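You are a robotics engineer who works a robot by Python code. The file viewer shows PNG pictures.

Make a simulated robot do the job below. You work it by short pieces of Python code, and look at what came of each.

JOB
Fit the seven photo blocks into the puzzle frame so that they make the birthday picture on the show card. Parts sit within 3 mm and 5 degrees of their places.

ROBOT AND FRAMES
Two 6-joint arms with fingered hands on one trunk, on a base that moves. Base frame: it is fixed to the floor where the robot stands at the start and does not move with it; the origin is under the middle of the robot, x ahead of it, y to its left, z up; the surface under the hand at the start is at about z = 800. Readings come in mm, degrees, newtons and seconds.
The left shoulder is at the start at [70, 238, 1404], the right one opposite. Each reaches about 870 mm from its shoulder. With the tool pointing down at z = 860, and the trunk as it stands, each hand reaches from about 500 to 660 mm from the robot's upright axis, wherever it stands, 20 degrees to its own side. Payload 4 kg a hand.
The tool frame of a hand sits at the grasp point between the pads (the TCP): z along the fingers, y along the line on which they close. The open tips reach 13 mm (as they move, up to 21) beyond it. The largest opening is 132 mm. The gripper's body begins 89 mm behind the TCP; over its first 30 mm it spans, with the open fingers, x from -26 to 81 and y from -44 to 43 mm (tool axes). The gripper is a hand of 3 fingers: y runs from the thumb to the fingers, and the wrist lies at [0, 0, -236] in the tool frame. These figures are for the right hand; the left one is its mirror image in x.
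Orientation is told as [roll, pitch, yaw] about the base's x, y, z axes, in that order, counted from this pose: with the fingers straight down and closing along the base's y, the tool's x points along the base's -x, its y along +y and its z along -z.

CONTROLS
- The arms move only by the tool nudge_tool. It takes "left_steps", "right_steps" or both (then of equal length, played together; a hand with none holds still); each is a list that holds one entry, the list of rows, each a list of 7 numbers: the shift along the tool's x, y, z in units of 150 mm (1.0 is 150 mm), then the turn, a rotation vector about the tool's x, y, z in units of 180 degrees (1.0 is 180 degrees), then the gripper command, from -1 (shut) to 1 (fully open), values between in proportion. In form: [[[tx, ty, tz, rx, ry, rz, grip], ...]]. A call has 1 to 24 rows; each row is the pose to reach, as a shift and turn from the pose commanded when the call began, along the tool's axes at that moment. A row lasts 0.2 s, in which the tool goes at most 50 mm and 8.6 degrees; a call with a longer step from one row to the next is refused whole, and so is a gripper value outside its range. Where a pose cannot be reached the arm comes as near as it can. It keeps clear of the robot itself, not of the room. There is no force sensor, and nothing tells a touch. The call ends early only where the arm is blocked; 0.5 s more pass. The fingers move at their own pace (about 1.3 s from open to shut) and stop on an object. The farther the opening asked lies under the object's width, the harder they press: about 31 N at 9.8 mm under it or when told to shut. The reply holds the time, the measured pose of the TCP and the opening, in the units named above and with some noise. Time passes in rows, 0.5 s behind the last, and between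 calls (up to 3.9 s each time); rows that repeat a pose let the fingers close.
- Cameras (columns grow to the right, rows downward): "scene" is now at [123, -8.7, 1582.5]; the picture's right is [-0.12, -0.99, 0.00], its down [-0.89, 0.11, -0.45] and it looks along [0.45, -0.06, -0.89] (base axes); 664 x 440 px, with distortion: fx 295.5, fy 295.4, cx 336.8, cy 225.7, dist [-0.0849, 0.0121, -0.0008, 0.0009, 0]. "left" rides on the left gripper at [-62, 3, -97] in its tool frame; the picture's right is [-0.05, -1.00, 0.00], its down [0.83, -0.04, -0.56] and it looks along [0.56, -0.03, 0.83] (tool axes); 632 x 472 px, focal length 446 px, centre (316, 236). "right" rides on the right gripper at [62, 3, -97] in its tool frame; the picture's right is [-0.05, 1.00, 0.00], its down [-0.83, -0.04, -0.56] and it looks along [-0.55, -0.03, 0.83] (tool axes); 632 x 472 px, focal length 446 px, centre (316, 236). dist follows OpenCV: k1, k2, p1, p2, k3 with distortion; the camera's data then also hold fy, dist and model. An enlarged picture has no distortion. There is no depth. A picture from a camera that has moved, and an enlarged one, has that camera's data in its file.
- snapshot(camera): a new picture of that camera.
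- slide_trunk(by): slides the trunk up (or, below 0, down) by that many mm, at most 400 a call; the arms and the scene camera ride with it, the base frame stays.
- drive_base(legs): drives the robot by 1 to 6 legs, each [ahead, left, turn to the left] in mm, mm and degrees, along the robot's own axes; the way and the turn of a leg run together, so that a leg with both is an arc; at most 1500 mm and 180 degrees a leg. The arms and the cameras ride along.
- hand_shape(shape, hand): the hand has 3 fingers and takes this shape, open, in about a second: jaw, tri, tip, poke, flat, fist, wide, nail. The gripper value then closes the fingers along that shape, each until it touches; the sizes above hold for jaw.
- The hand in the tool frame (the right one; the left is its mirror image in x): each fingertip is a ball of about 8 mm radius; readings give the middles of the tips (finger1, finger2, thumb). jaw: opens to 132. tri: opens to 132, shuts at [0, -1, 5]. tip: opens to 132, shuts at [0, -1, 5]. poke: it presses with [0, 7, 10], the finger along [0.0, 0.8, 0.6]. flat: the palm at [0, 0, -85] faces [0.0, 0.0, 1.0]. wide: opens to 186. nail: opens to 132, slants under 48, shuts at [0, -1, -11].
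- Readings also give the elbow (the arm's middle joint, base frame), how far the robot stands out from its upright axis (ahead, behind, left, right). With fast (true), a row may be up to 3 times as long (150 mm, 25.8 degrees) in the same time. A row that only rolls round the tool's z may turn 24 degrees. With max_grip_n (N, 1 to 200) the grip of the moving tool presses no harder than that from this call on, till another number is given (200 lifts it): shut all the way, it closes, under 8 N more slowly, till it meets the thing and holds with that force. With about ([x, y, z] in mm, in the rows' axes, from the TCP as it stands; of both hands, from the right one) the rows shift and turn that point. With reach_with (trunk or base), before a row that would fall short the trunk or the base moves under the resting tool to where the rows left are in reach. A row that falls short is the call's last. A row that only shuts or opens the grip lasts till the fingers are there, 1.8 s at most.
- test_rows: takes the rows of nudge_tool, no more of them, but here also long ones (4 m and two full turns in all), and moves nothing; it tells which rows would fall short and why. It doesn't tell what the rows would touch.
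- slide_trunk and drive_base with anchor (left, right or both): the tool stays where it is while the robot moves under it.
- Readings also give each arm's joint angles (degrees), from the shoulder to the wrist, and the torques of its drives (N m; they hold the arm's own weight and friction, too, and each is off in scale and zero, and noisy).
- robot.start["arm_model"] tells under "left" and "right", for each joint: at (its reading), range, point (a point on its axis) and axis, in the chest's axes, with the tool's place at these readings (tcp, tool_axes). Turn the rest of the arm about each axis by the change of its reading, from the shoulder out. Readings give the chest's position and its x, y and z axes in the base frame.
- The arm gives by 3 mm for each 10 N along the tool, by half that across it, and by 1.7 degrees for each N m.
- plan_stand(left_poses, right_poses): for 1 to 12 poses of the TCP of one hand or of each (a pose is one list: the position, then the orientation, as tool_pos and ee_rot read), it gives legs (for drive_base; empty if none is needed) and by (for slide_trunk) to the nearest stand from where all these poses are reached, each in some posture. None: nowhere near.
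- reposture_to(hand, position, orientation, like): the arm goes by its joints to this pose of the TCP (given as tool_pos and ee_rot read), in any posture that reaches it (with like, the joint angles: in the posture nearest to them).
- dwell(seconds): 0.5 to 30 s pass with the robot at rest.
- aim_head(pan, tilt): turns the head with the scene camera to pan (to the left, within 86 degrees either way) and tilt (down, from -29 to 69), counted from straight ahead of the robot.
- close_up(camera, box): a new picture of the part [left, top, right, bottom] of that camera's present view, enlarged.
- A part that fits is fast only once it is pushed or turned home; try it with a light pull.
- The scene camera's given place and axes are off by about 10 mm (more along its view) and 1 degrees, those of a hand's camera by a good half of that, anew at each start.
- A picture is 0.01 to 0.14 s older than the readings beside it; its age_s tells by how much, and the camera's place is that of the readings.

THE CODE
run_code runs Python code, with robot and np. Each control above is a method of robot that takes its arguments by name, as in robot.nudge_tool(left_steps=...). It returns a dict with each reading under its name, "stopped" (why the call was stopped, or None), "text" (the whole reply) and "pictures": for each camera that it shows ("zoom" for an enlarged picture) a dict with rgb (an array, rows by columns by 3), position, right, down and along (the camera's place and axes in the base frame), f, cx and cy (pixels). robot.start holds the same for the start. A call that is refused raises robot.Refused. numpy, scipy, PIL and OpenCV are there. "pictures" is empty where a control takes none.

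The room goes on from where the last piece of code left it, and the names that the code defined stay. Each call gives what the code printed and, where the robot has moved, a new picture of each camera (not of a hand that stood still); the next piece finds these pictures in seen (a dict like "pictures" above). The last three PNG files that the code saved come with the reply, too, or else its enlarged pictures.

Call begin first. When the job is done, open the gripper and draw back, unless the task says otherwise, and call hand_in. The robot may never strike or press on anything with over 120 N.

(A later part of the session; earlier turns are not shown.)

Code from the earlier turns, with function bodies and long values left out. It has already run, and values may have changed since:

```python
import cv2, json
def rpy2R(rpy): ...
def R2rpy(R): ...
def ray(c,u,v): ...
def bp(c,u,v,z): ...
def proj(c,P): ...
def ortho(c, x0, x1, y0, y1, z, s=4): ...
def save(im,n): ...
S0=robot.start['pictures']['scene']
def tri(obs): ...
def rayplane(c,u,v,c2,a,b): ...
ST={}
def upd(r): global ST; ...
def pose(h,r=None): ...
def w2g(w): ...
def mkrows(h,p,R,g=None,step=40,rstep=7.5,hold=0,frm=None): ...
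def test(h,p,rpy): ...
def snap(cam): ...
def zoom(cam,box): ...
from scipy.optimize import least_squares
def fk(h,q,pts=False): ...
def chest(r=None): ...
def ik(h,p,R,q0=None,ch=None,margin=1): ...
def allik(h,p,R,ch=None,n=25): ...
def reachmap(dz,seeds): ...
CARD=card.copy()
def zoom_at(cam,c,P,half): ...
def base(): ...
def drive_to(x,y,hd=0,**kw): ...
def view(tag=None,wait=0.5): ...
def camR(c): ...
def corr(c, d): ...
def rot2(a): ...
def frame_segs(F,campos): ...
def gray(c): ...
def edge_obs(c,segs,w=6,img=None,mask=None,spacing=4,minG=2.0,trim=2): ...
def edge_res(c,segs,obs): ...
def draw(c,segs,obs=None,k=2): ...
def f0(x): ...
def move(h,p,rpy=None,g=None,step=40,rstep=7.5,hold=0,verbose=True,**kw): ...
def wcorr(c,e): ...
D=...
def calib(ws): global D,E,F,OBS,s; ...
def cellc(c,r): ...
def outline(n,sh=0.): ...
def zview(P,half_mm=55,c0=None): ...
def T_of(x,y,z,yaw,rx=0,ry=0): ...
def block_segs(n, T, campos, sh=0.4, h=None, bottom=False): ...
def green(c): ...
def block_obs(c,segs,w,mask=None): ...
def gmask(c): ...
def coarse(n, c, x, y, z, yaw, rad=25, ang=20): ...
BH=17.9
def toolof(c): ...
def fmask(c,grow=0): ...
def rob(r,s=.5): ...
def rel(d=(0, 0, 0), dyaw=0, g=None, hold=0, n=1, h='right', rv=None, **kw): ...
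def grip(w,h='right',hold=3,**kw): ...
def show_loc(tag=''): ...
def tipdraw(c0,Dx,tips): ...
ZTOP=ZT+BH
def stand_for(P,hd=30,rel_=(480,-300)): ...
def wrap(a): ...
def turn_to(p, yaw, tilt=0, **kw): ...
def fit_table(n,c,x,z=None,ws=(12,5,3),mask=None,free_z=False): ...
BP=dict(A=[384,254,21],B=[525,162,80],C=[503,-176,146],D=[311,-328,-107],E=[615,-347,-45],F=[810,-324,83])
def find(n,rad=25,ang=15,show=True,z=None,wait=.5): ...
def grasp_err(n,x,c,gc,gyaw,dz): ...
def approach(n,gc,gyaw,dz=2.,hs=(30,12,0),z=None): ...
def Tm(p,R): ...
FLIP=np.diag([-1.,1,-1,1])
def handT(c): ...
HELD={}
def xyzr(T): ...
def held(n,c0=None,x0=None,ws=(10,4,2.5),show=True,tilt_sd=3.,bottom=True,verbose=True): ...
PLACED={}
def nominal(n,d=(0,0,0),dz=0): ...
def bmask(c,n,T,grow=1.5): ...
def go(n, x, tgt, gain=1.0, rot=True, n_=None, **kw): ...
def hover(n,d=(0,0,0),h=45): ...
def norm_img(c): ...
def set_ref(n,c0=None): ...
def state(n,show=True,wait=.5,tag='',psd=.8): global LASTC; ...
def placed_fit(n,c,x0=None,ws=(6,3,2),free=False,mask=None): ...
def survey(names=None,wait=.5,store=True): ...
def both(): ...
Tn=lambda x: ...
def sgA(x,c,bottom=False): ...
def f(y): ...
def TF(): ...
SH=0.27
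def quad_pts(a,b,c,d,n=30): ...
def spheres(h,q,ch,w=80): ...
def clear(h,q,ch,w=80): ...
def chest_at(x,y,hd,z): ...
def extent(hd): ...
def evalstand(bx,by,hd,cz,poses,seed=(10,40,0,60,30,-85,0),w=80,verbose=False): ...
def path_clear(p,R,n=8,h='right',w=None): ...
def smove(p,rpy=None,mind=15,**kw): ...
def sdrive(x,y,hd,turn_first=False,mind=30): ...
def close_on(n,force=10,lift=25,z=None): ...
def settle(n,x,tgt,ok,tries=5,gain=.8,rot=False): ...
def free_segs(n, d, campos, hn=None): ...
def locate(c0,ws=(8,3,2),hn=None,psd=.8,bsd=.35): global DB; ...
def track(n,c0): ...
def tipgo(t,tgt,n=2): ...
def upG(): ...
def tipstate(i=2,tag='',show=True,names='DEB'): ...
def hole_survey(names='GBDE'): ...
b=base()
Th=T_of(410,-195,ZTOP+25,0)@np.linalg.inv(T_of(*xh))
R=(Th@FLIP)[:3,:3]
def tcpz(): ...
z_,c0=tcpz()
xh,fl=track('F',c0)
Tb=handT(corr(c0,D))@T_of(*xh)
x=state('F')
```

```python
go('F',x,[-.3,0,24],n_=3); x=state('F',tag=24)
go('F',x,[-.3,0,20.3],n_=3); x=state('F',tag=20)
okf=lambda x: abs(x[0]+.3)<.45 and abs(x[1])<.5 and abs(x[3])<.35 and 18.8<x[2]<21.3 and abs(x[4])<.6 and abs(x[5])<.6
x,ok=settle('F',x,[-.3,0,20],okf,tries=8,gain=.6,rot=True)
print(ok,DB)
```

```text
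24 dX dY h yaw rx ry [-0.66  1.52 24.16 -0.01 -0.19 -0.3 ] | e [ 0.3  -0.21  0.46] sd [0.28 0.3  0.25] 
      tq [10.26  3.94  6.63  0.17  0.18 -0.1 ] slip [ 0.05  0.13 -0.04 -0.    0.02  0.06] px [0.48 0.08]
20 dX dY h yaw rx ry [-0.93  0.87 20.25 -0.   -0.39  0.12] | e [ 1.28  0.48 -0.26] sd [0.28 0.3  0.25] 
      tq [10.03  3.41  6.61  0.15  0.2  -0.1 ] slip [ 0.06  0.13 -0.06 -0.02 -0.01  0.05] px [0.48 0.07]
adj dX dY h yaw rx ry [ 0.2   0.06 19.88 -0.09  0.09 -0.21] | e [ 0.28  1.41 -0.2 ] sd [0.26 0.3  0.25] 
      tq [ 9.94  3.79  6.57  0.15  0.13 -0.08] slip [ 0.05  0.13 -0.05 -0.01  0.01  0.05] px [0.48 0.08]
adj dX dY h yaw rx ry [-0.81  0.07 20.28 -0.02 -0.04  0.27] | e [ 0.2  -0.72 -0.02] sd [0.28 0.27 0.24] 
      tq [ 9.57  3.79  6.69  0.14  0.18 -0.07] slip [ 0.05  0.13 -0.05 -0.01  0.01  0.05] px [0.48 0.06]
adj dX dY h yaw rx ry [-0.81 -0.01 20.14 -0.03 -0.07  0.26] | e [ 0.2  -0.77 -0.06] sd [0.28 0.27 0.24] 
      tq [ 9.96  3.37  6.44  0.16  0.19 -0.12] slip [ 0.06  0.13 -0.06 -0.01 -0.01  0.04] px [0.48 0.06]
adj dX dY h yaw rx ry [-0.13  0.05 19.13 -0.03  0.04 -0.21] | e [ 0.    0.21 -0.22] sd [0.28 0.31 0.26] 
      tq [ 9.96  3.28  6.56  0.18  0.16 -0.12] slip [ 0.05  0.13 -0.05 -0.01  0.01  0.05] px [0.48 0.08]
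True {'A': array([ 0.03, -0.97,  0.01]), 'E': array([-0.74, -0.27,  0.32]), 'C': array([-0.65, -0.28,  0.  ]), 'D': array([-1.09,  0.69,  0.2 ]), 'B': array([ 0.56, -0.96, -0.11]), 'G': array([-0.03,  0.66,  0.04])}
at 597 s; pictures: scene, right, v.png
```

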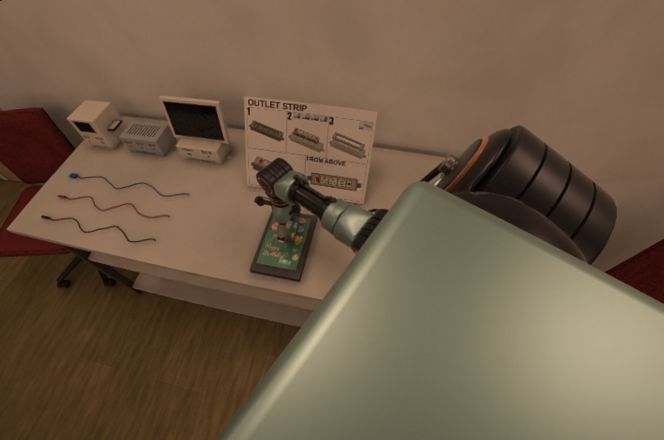

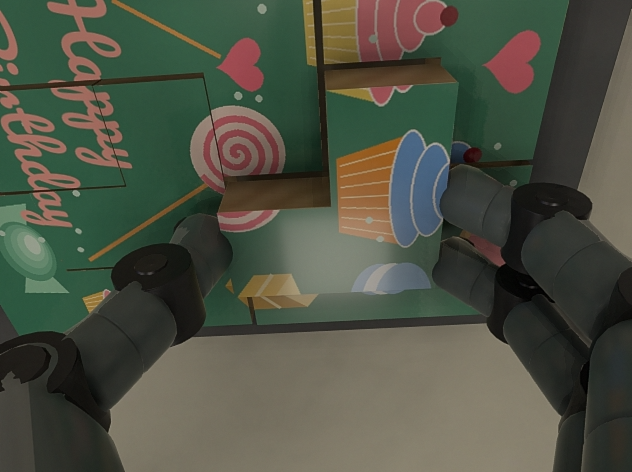

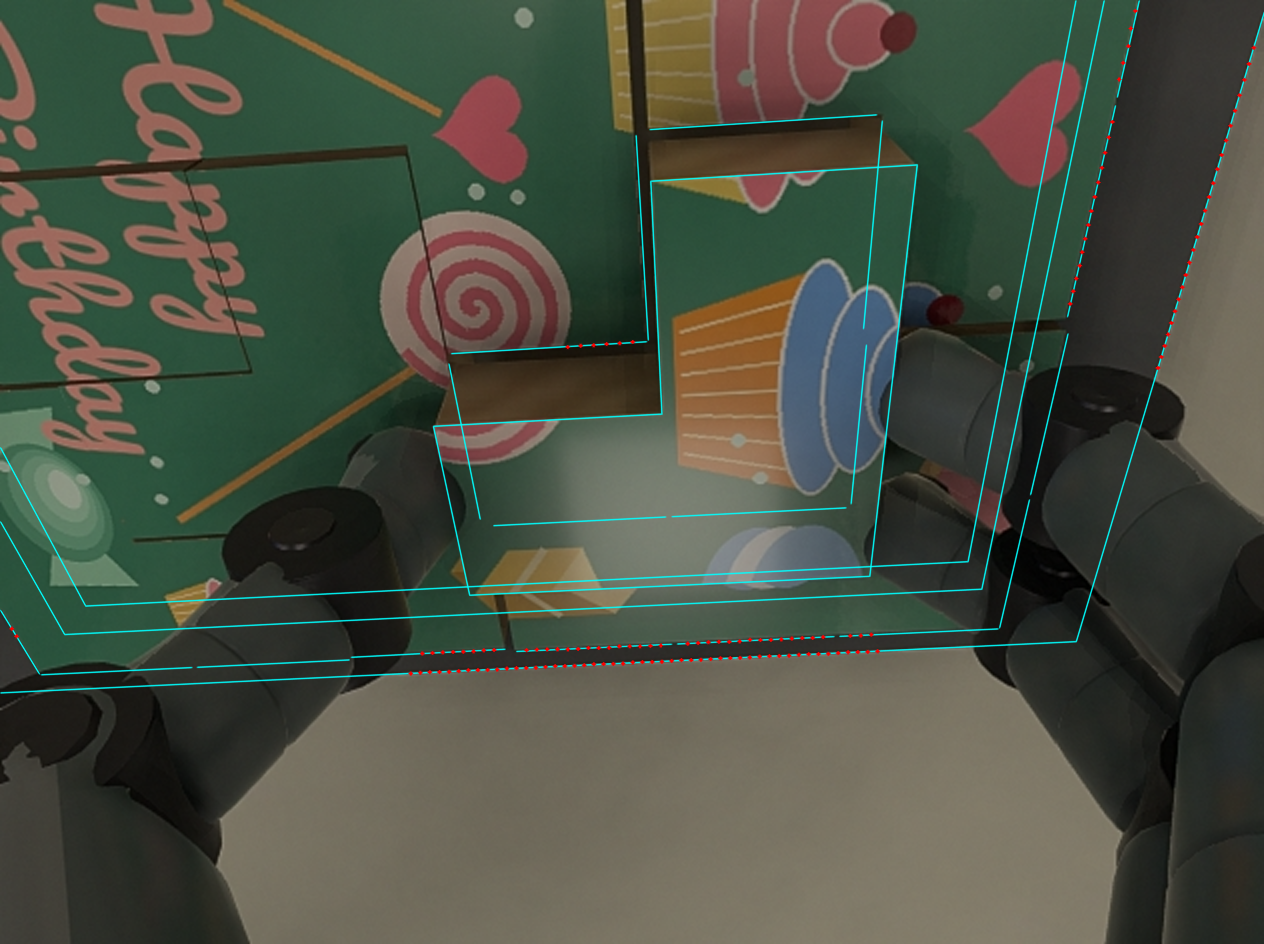

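```python
h0=HELD['F'].copy()
for dz in [-2.5,-2]:
    rel([0,0,dz],n=2); x=state('F',tag='down')
    if np.abs(HELD['F']-h0).max()>.5: print('contact'); break
```

```text
down dX dY h yaw rx ry [ 0.37  0.17 16.67 -0.03 -0.04 -0.22] | e [ 0.1  -1.03  0.18] sd [0.29 0.46 0.4 ] 
      tq [ 9.33  3.15  6.88  0.18  0.19 -0.11] slip [ 0.06  0.14 -0.07 -0.01 -0.    0.04] px [0.48 0.06]
down dX dY h yaw rx ry [ 0.2   0.4  14.07 -0.02 -0.01 -0.19] | e [ 0.58  0.43 -0.28] sd [0.29 0.47 0.4 ] 
      tq [ 9.63  3.36  6.38  0.15  0.17 -0.11] slip [ 0.06  0.14 -0.07 -0.01 -0.01  0.05] px [0.48 0.06]
at 600 s; pictures: scene, right, v.png
```

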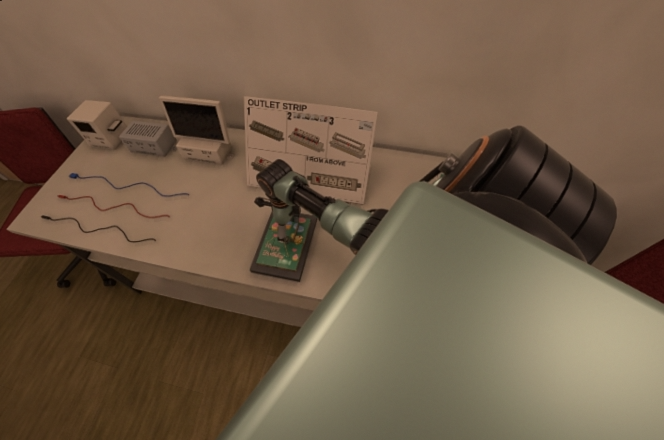

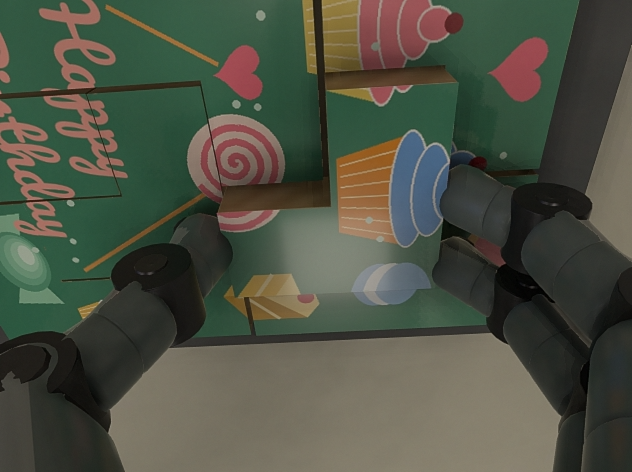

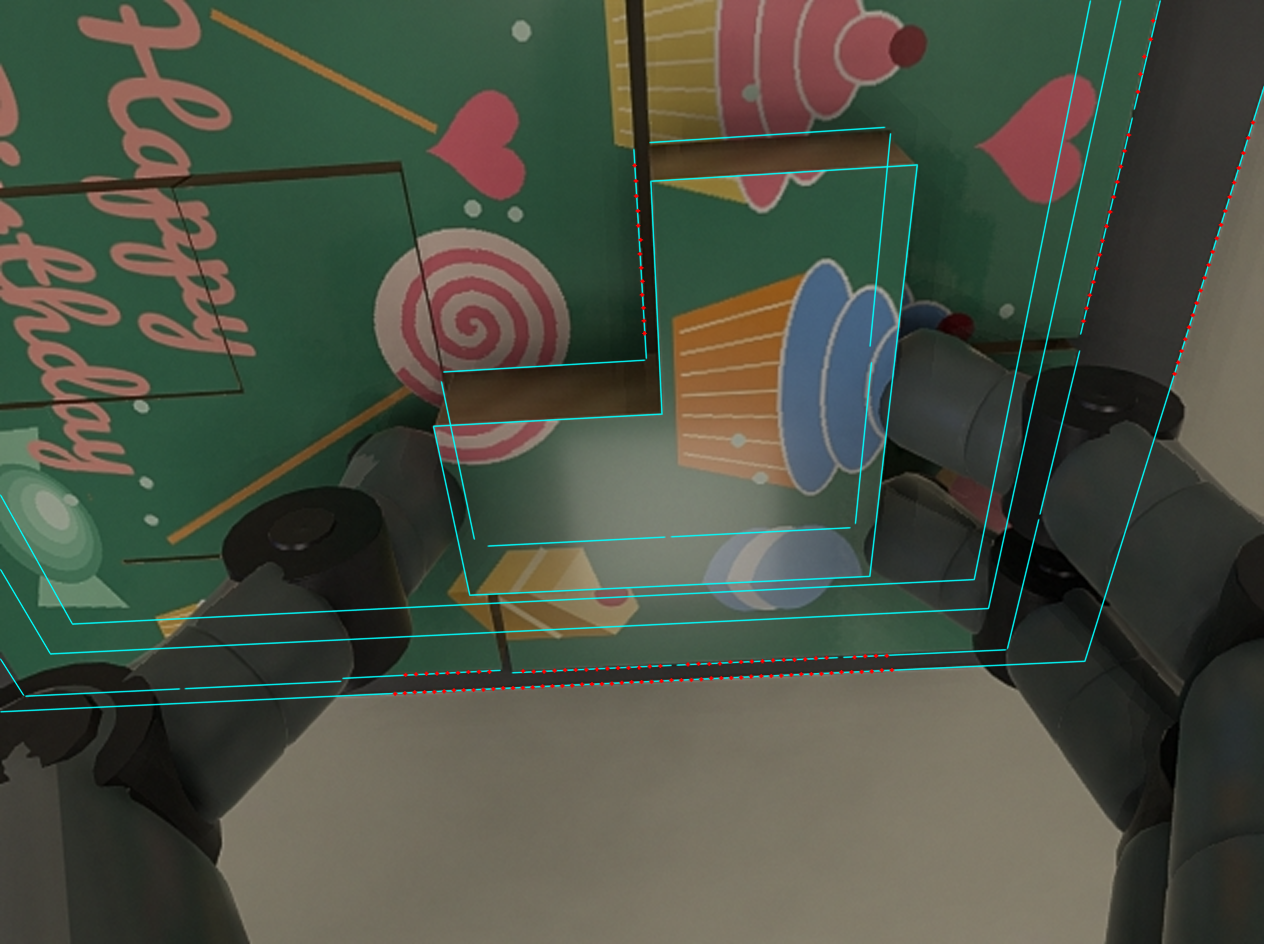

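```python
go('F',x,[-.2,0,12.9],rot=False,gain=.8); x=state('F',tag='down')
r=grip(66,hold=5); print(r['right_grip_width'])
save(cv2.resize(snap('right')['rgb'],None,fx=2,fy=2,interpolation=cv2.INTER_CUBIC),'v.png')
```

```text
down dX dY h yaw rx ry [ 0.52  0.74 13.75 -0.04 -0.05 -0.2 ] | e [ 0.72 -0.24 -0.35] sd [0.29 0.47 0.4 ] 
      tq [ 9.56  3.89  6.56  0.16  0.19 -0.1 ] slip [ 0.06  0.13 -0.07 -0.   -0.01  0.03] px [0.48 0.06]
65.4
at 603 s; pictures: scene, right, v.png
```

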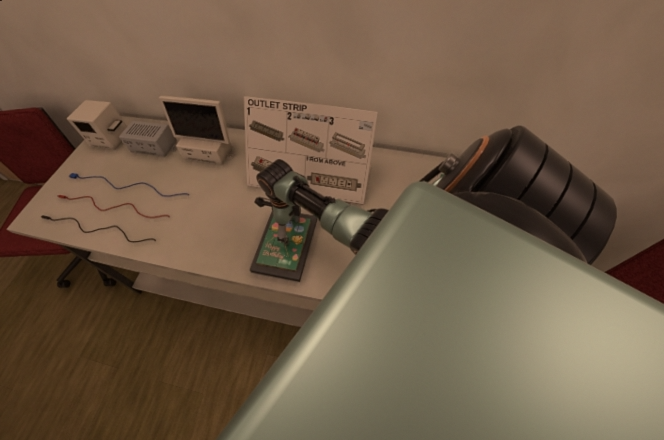

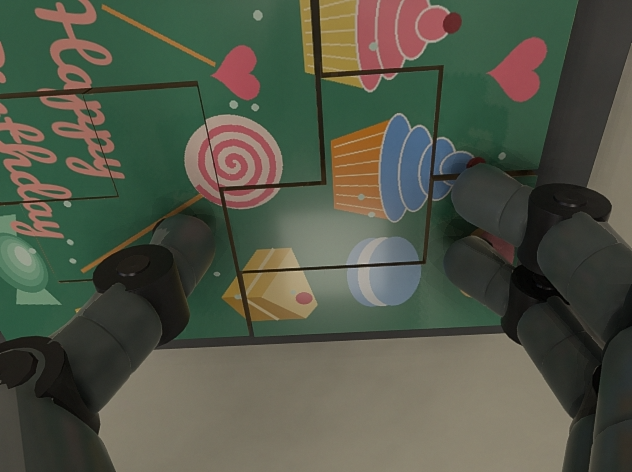

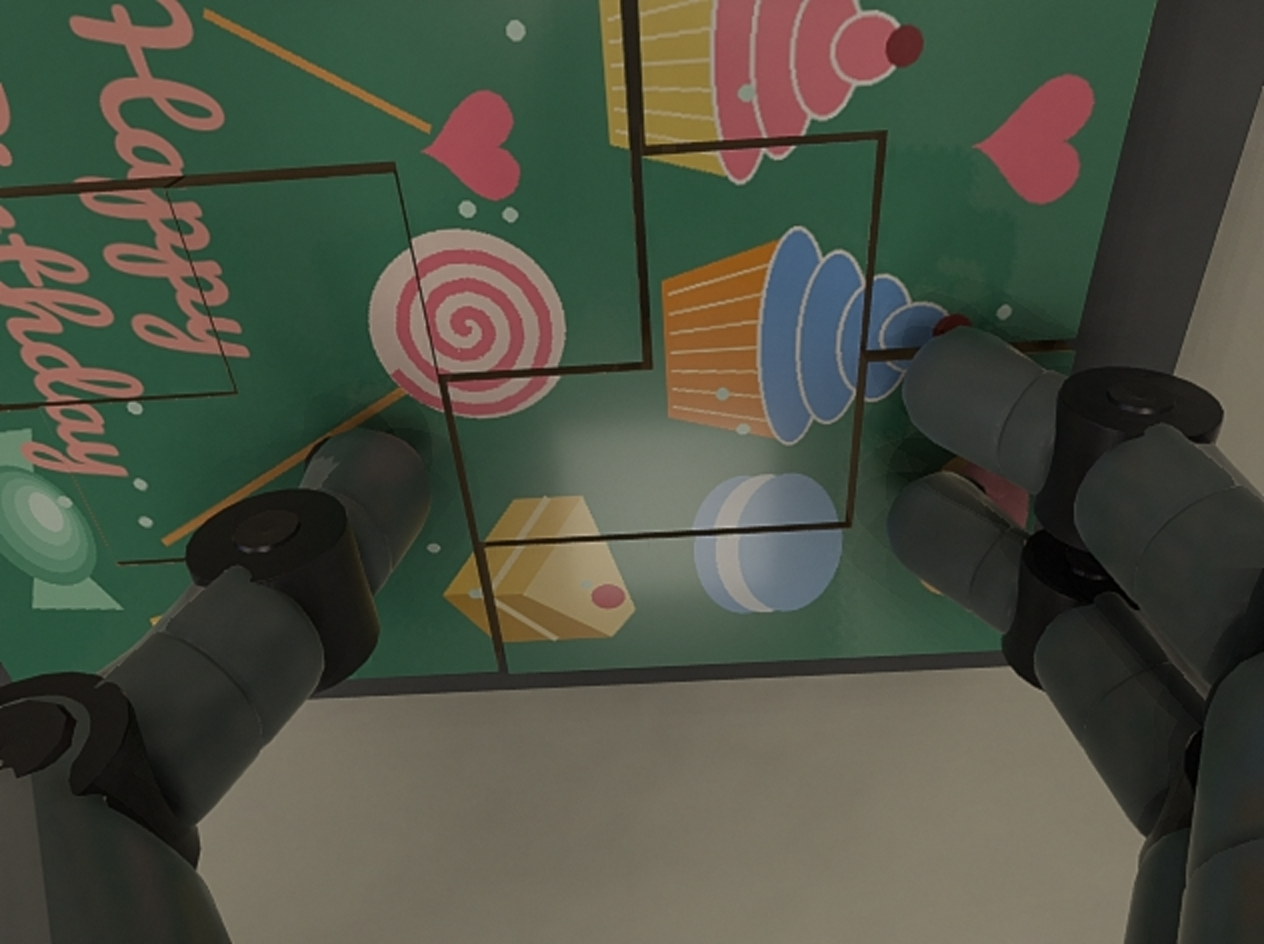

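```python
rel([0,0,35],n=5); grip(132,hold=3)
PLACED['F']=np.array([-.2,0,0.])
FV=[]
for p,o in [([395,-26,905],[0,20,0]),([378,-20,905],[0,18,-90]),([280,-26,880],[0,0,0])]:
    smove(p,o); c0=view(); c,e,sd,sg,ob,m=locate(c0); green(c); FV.append(c)
for n in 'ABCDEFG':
    x=np.r_[PLACED[n],0,0,0]; Tn=lambda x: nominal(n,x[:3],x[3])@T_of(0,0,0,0,x[4],x[5])
    for w in (3,2):
        obs=[block_obs(c,block_segs(n,Tn(x),c['position'],SH),w,fmask(c)) for c in FV]
        s=least_squares(lambda x: np.concatenate([rob(edge_res(c,block_segs(n,Tn(x),c['position'],SH),o),.5) for c,o in zip(FV,obs)]+[x/5]),x); x=s.x
    print(n,'dX dY yaw dz rx ry',x)
Tf=TF(); S_=5
yy,xx=np.meshgrid(60-(np.arange(600)+.5)/S_,90-(np.arange(900)+.5)/S_)
def top(c):
    P=np.stack([xx.ravel(),yy.ravel(),np.full(xx.size,BH)],1)@Tf[:3,:3].T+Tf[:3,3]; uv=proj(c,P).astype(np.float32)
    return cv2.remap(c['rgb'],uv[:,0].reshape(900,600),uv[:,1].reshape(900,600),cv2.INTER_CUBIC)
save(np.hstack([top(FV[1]),np.full((900,20,3),255,np.uint8),CARD]),'cmp.png')
```

```text
clearance (114, 'outlet', 'finger') ik 0.0 [ 27.  20.   0.  56.  34. -97. -36.]
right at [393.5 -25.  905.1] [0.3, 19.9, -0.2] err [-1.5  1.   0.1] 0.43 w 131.6 J [25.5, 20.7, 0.0, 58.6, 35.0, -97.1, -35.2]
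clearance (147, 'outlet', 'finger') ik 0.0 [  3.  20.   0.  90.  28. -77.  64.]
right at [379.1 -19.7 907.4] [-0.2, 18.0, -90.3] err [1.1 0.3 2.4] 0.3 w 131.6 J [3.1, 20.7, 0.0, 91.0, 28.5, -77.6, 64.6]
clearance (159, 'outlet', 'finger') ik 0.0 [  7.   1.   0.  87.   1. -94. -25.]
right at [279.2 -25.  880.4] [0.0, -0.1, -0.2] err [-0.8  1.   0.4] 0.22 w 131.6 J [6.2, 0.7, 0.0, 88.5, 0.7, -94.5, -25.2]
A dX dY yaw dz rx ry [-0.25 -0.89  0.14  0.2   0.56 -0.26]
B dX dY yaw dz rx ry [ 0.32 -0.68  0.06  0.64 -0.72 -0.11]
C dX dY yaw dz rx ry [-0.8  -0.   -0.03 -0.33  0.13  0.85]
D dX dY yaw dz rx ry [-1.42  0.64  0.2   0.06  1.7   0.19]
E dX dY yaw dz rx ry [-1.24 -0.12 -0.31 -0.17 -0.95 -0.75]
F dX dY yaw dz rx ry [-0.3   0.05  0.14 -0.63 -0.95  1.4 ]
G dX dY yaw dz rx ry [ 0.01  0.83 -0.04  0.35 -0.25 -0.25]
at 617 s; pictures: scene, right, cmp.png
```

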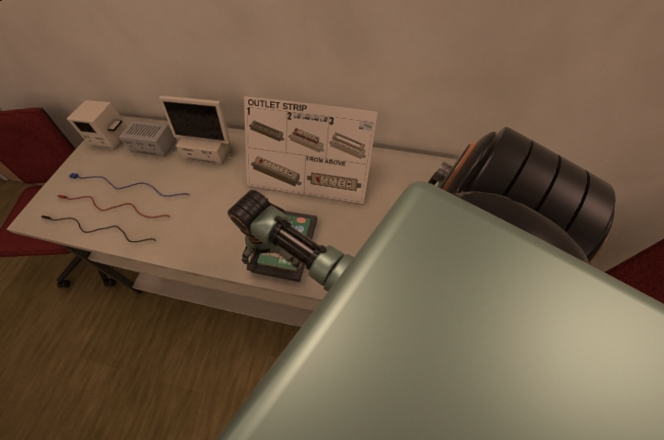

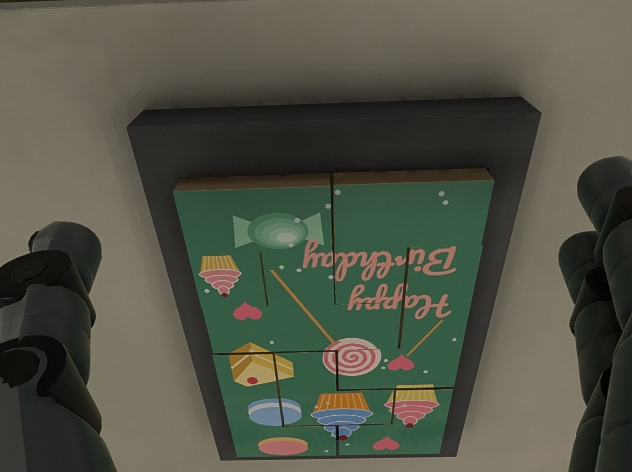

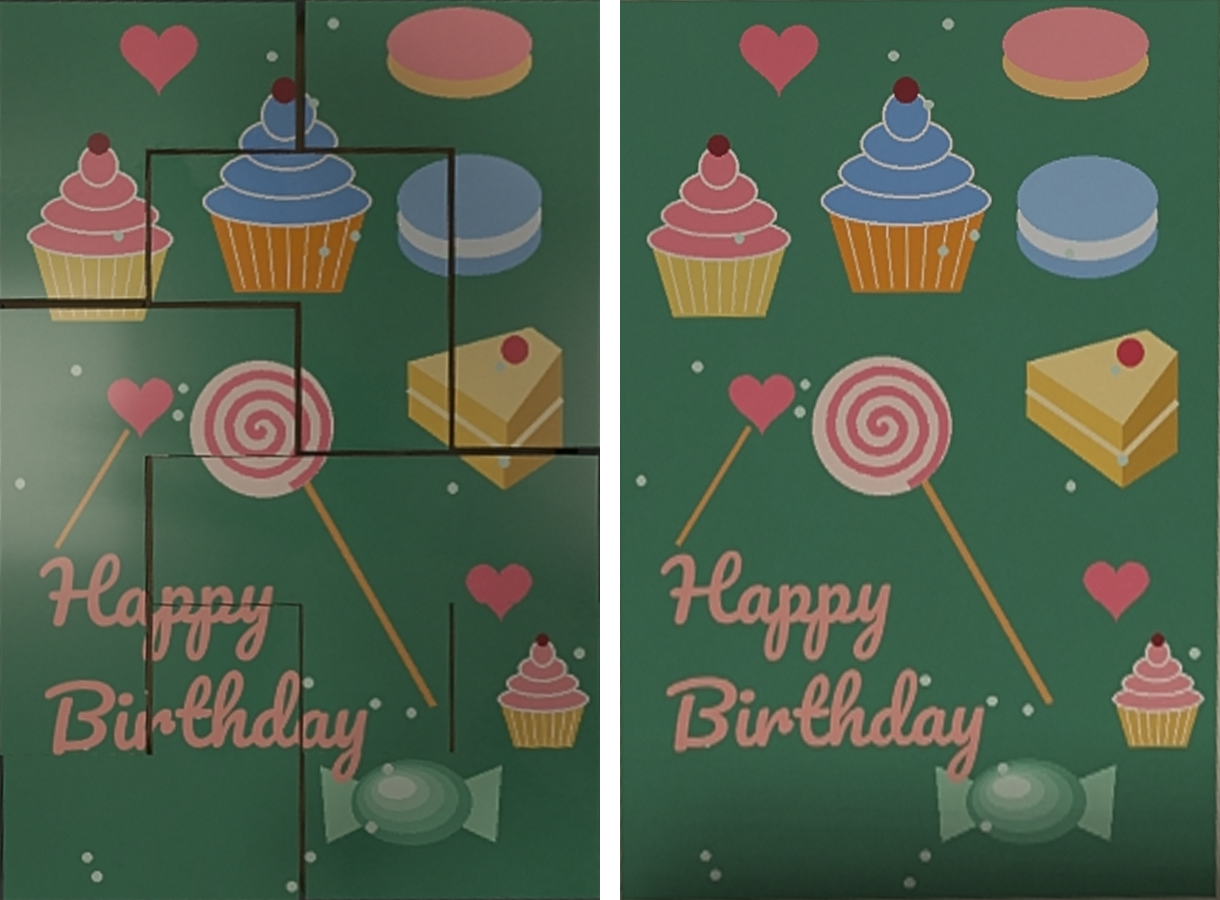

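```python
smove([290,-26,880],[0,-12,0])
c0=view(); z=zview((TF()@[0,0,18,1])[:3],75,c0); save(z['rgb'],'z1.png')
smove([280,-40,985],[0,0,0])
upd(robot.slide_trunk(by=45))
sdrive(-200,-100,65)
sdrive(-150,-60,0,turn_first=True)
upd(robot.aim_head(pan=0,tilt=55))
S=snap('scene')
save(np.vstack([ortho(S0,200,900,-900,700,800,.8),ortho(S,200,900,-900,700,800,.8)]),'o.png')
z=zoom_at('scene',S,[378,-26,830],60); save(z['rgb'],'z2.png')
print(ST['right_tool_pos'],ST['right_grip_width'],ST['left_tool_pos'],ST['left_grip_width'])
```

```text
clearance (281, 'outlet', 'finger') ik 0.0 [  4.  -5.   0.  90. -16. -88. -25.]
right at [290.5 -25.5 877.7] [0.2, -12.0, 0.3] err [ 0.5  0.5 -2.3] 0.39 w 131.6 J [3.0, -4.9, 0.0, 90.7, -15.6, -88.2, -25.8]
clearance (285, 'outlet', 'finger') ik 0.0 [   7.    3.    0.  106.    3. -113.  -24.]
right at [277.3 -37.9 985.7] [0.1, 0.0, -0.2] err [-2.7  2.1  0.7] 0.22 w 131.6 J [6.7, 2.0, 0.0, 107.2, 2.2, -113.6, -24.5]
drive clearance (324, 'strip', 'upper', 'right') front 143
base [-195.5 -105.5   64.9] stands [527.0, 271.0, 519.0, 295.0] R [216.6, 193.6, 1029.5] L [-347.9, 425.4, 1138.5]
drive clearance (186, 'strip', 'finger', 'right') front 108
base [-196.4 -102.    -2.3] stands [526.0, 248.0, 518.0, 296.0] R [235.8, -366.9, 1029.8] L [231.1, 241.5, 1139.7]
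base [-149.2  -62.4   -0.1] stands [524.0, 269.0, 516.0, 297.0] R [294.5, -309.4, 1030.3] L [263.6, 296.9, 1140.9]
[296.4, -309.0, 1031.4] 131.6 [265.5, 298.0, 1140.9] 131.9
at 633 s; pictures: scene, right, left, z1.png, o.png, z2.png
```

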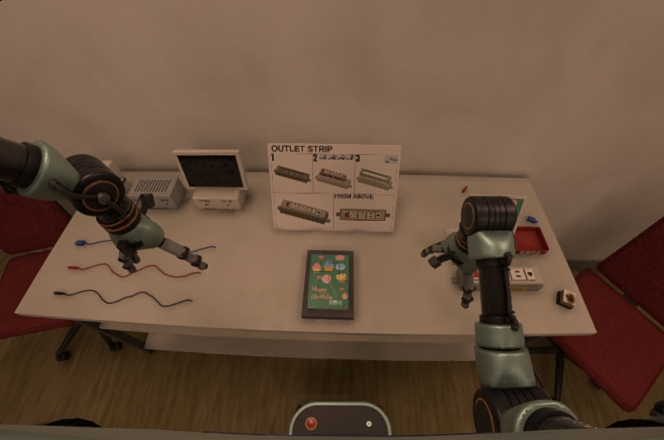

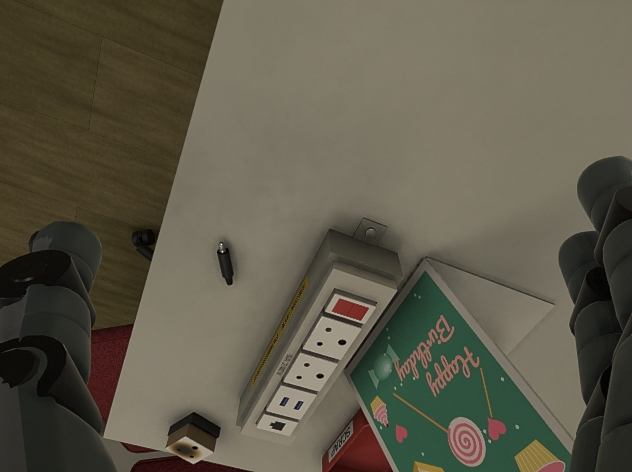

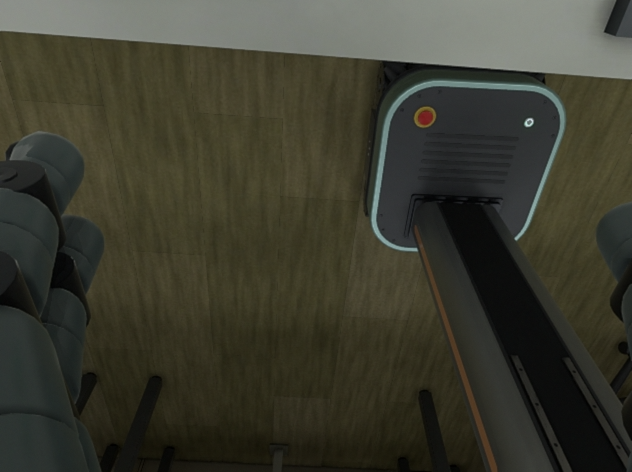

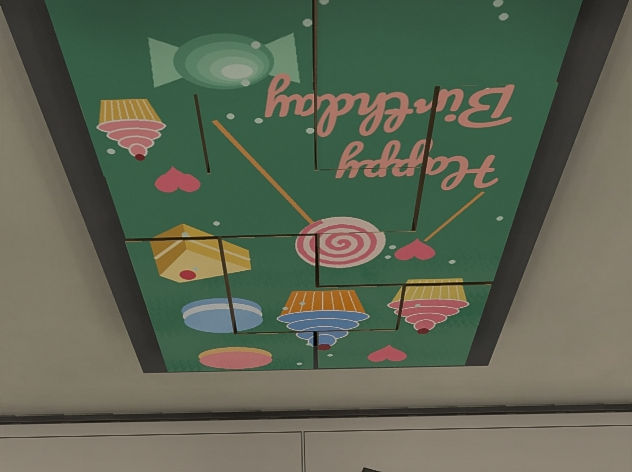

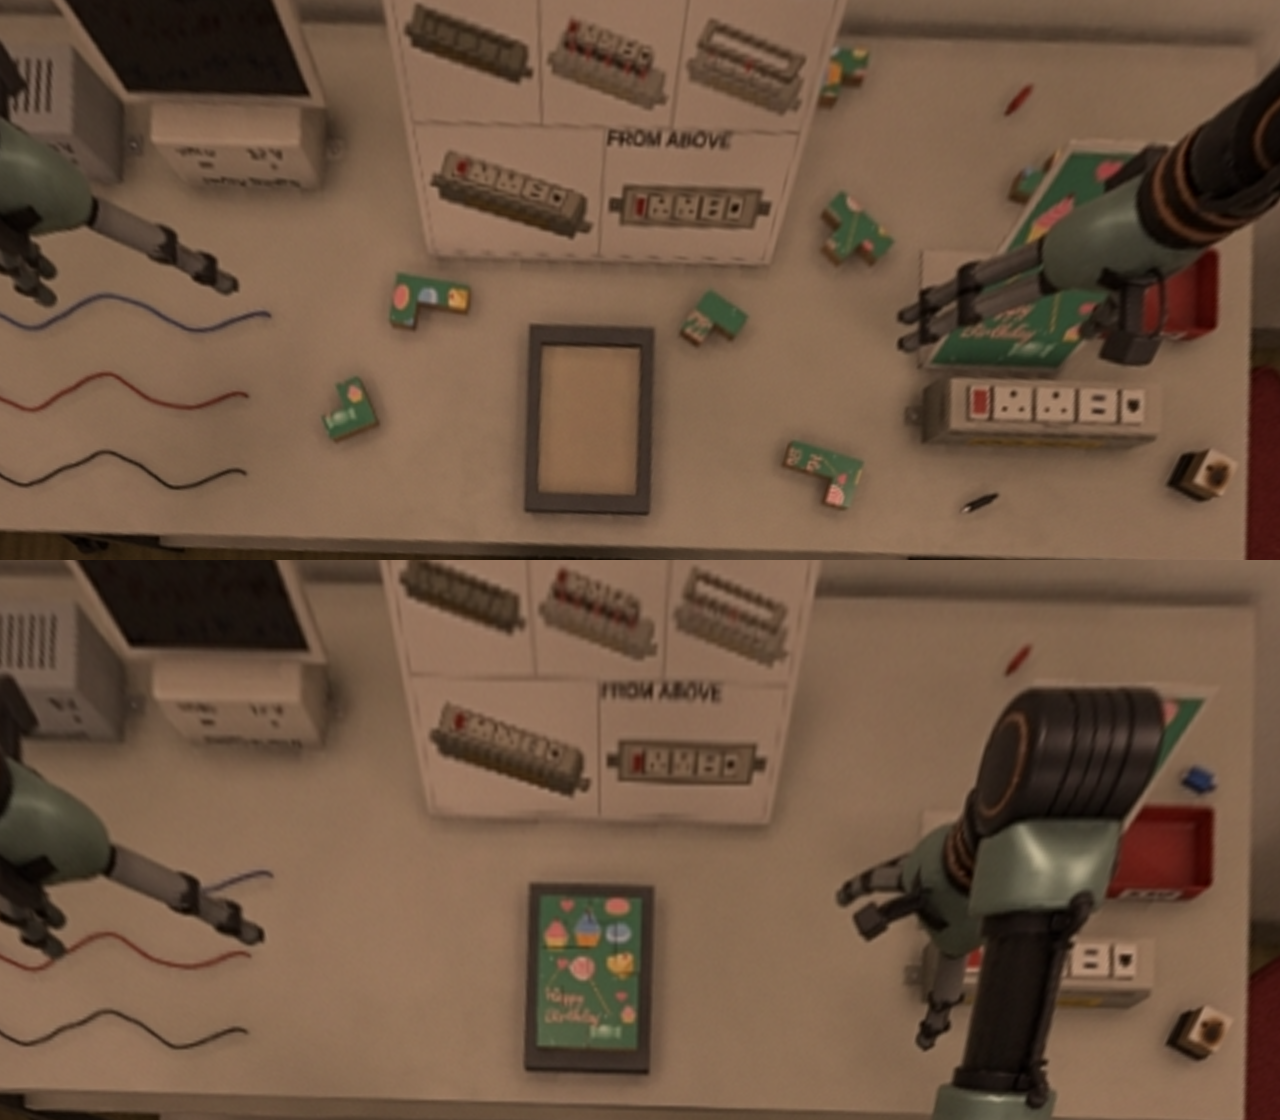

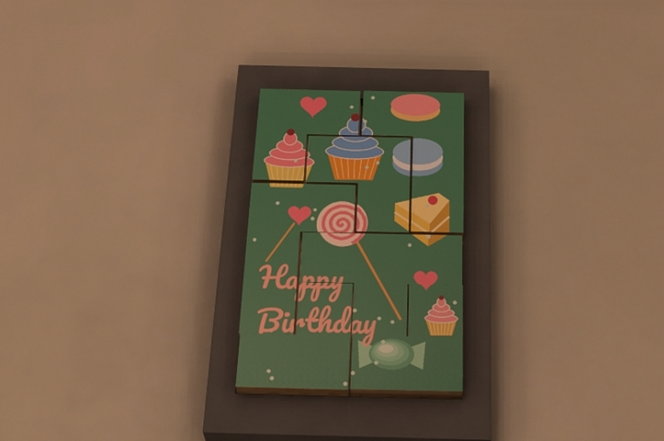

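Request:
hand_in()

```text
Handed in.
```

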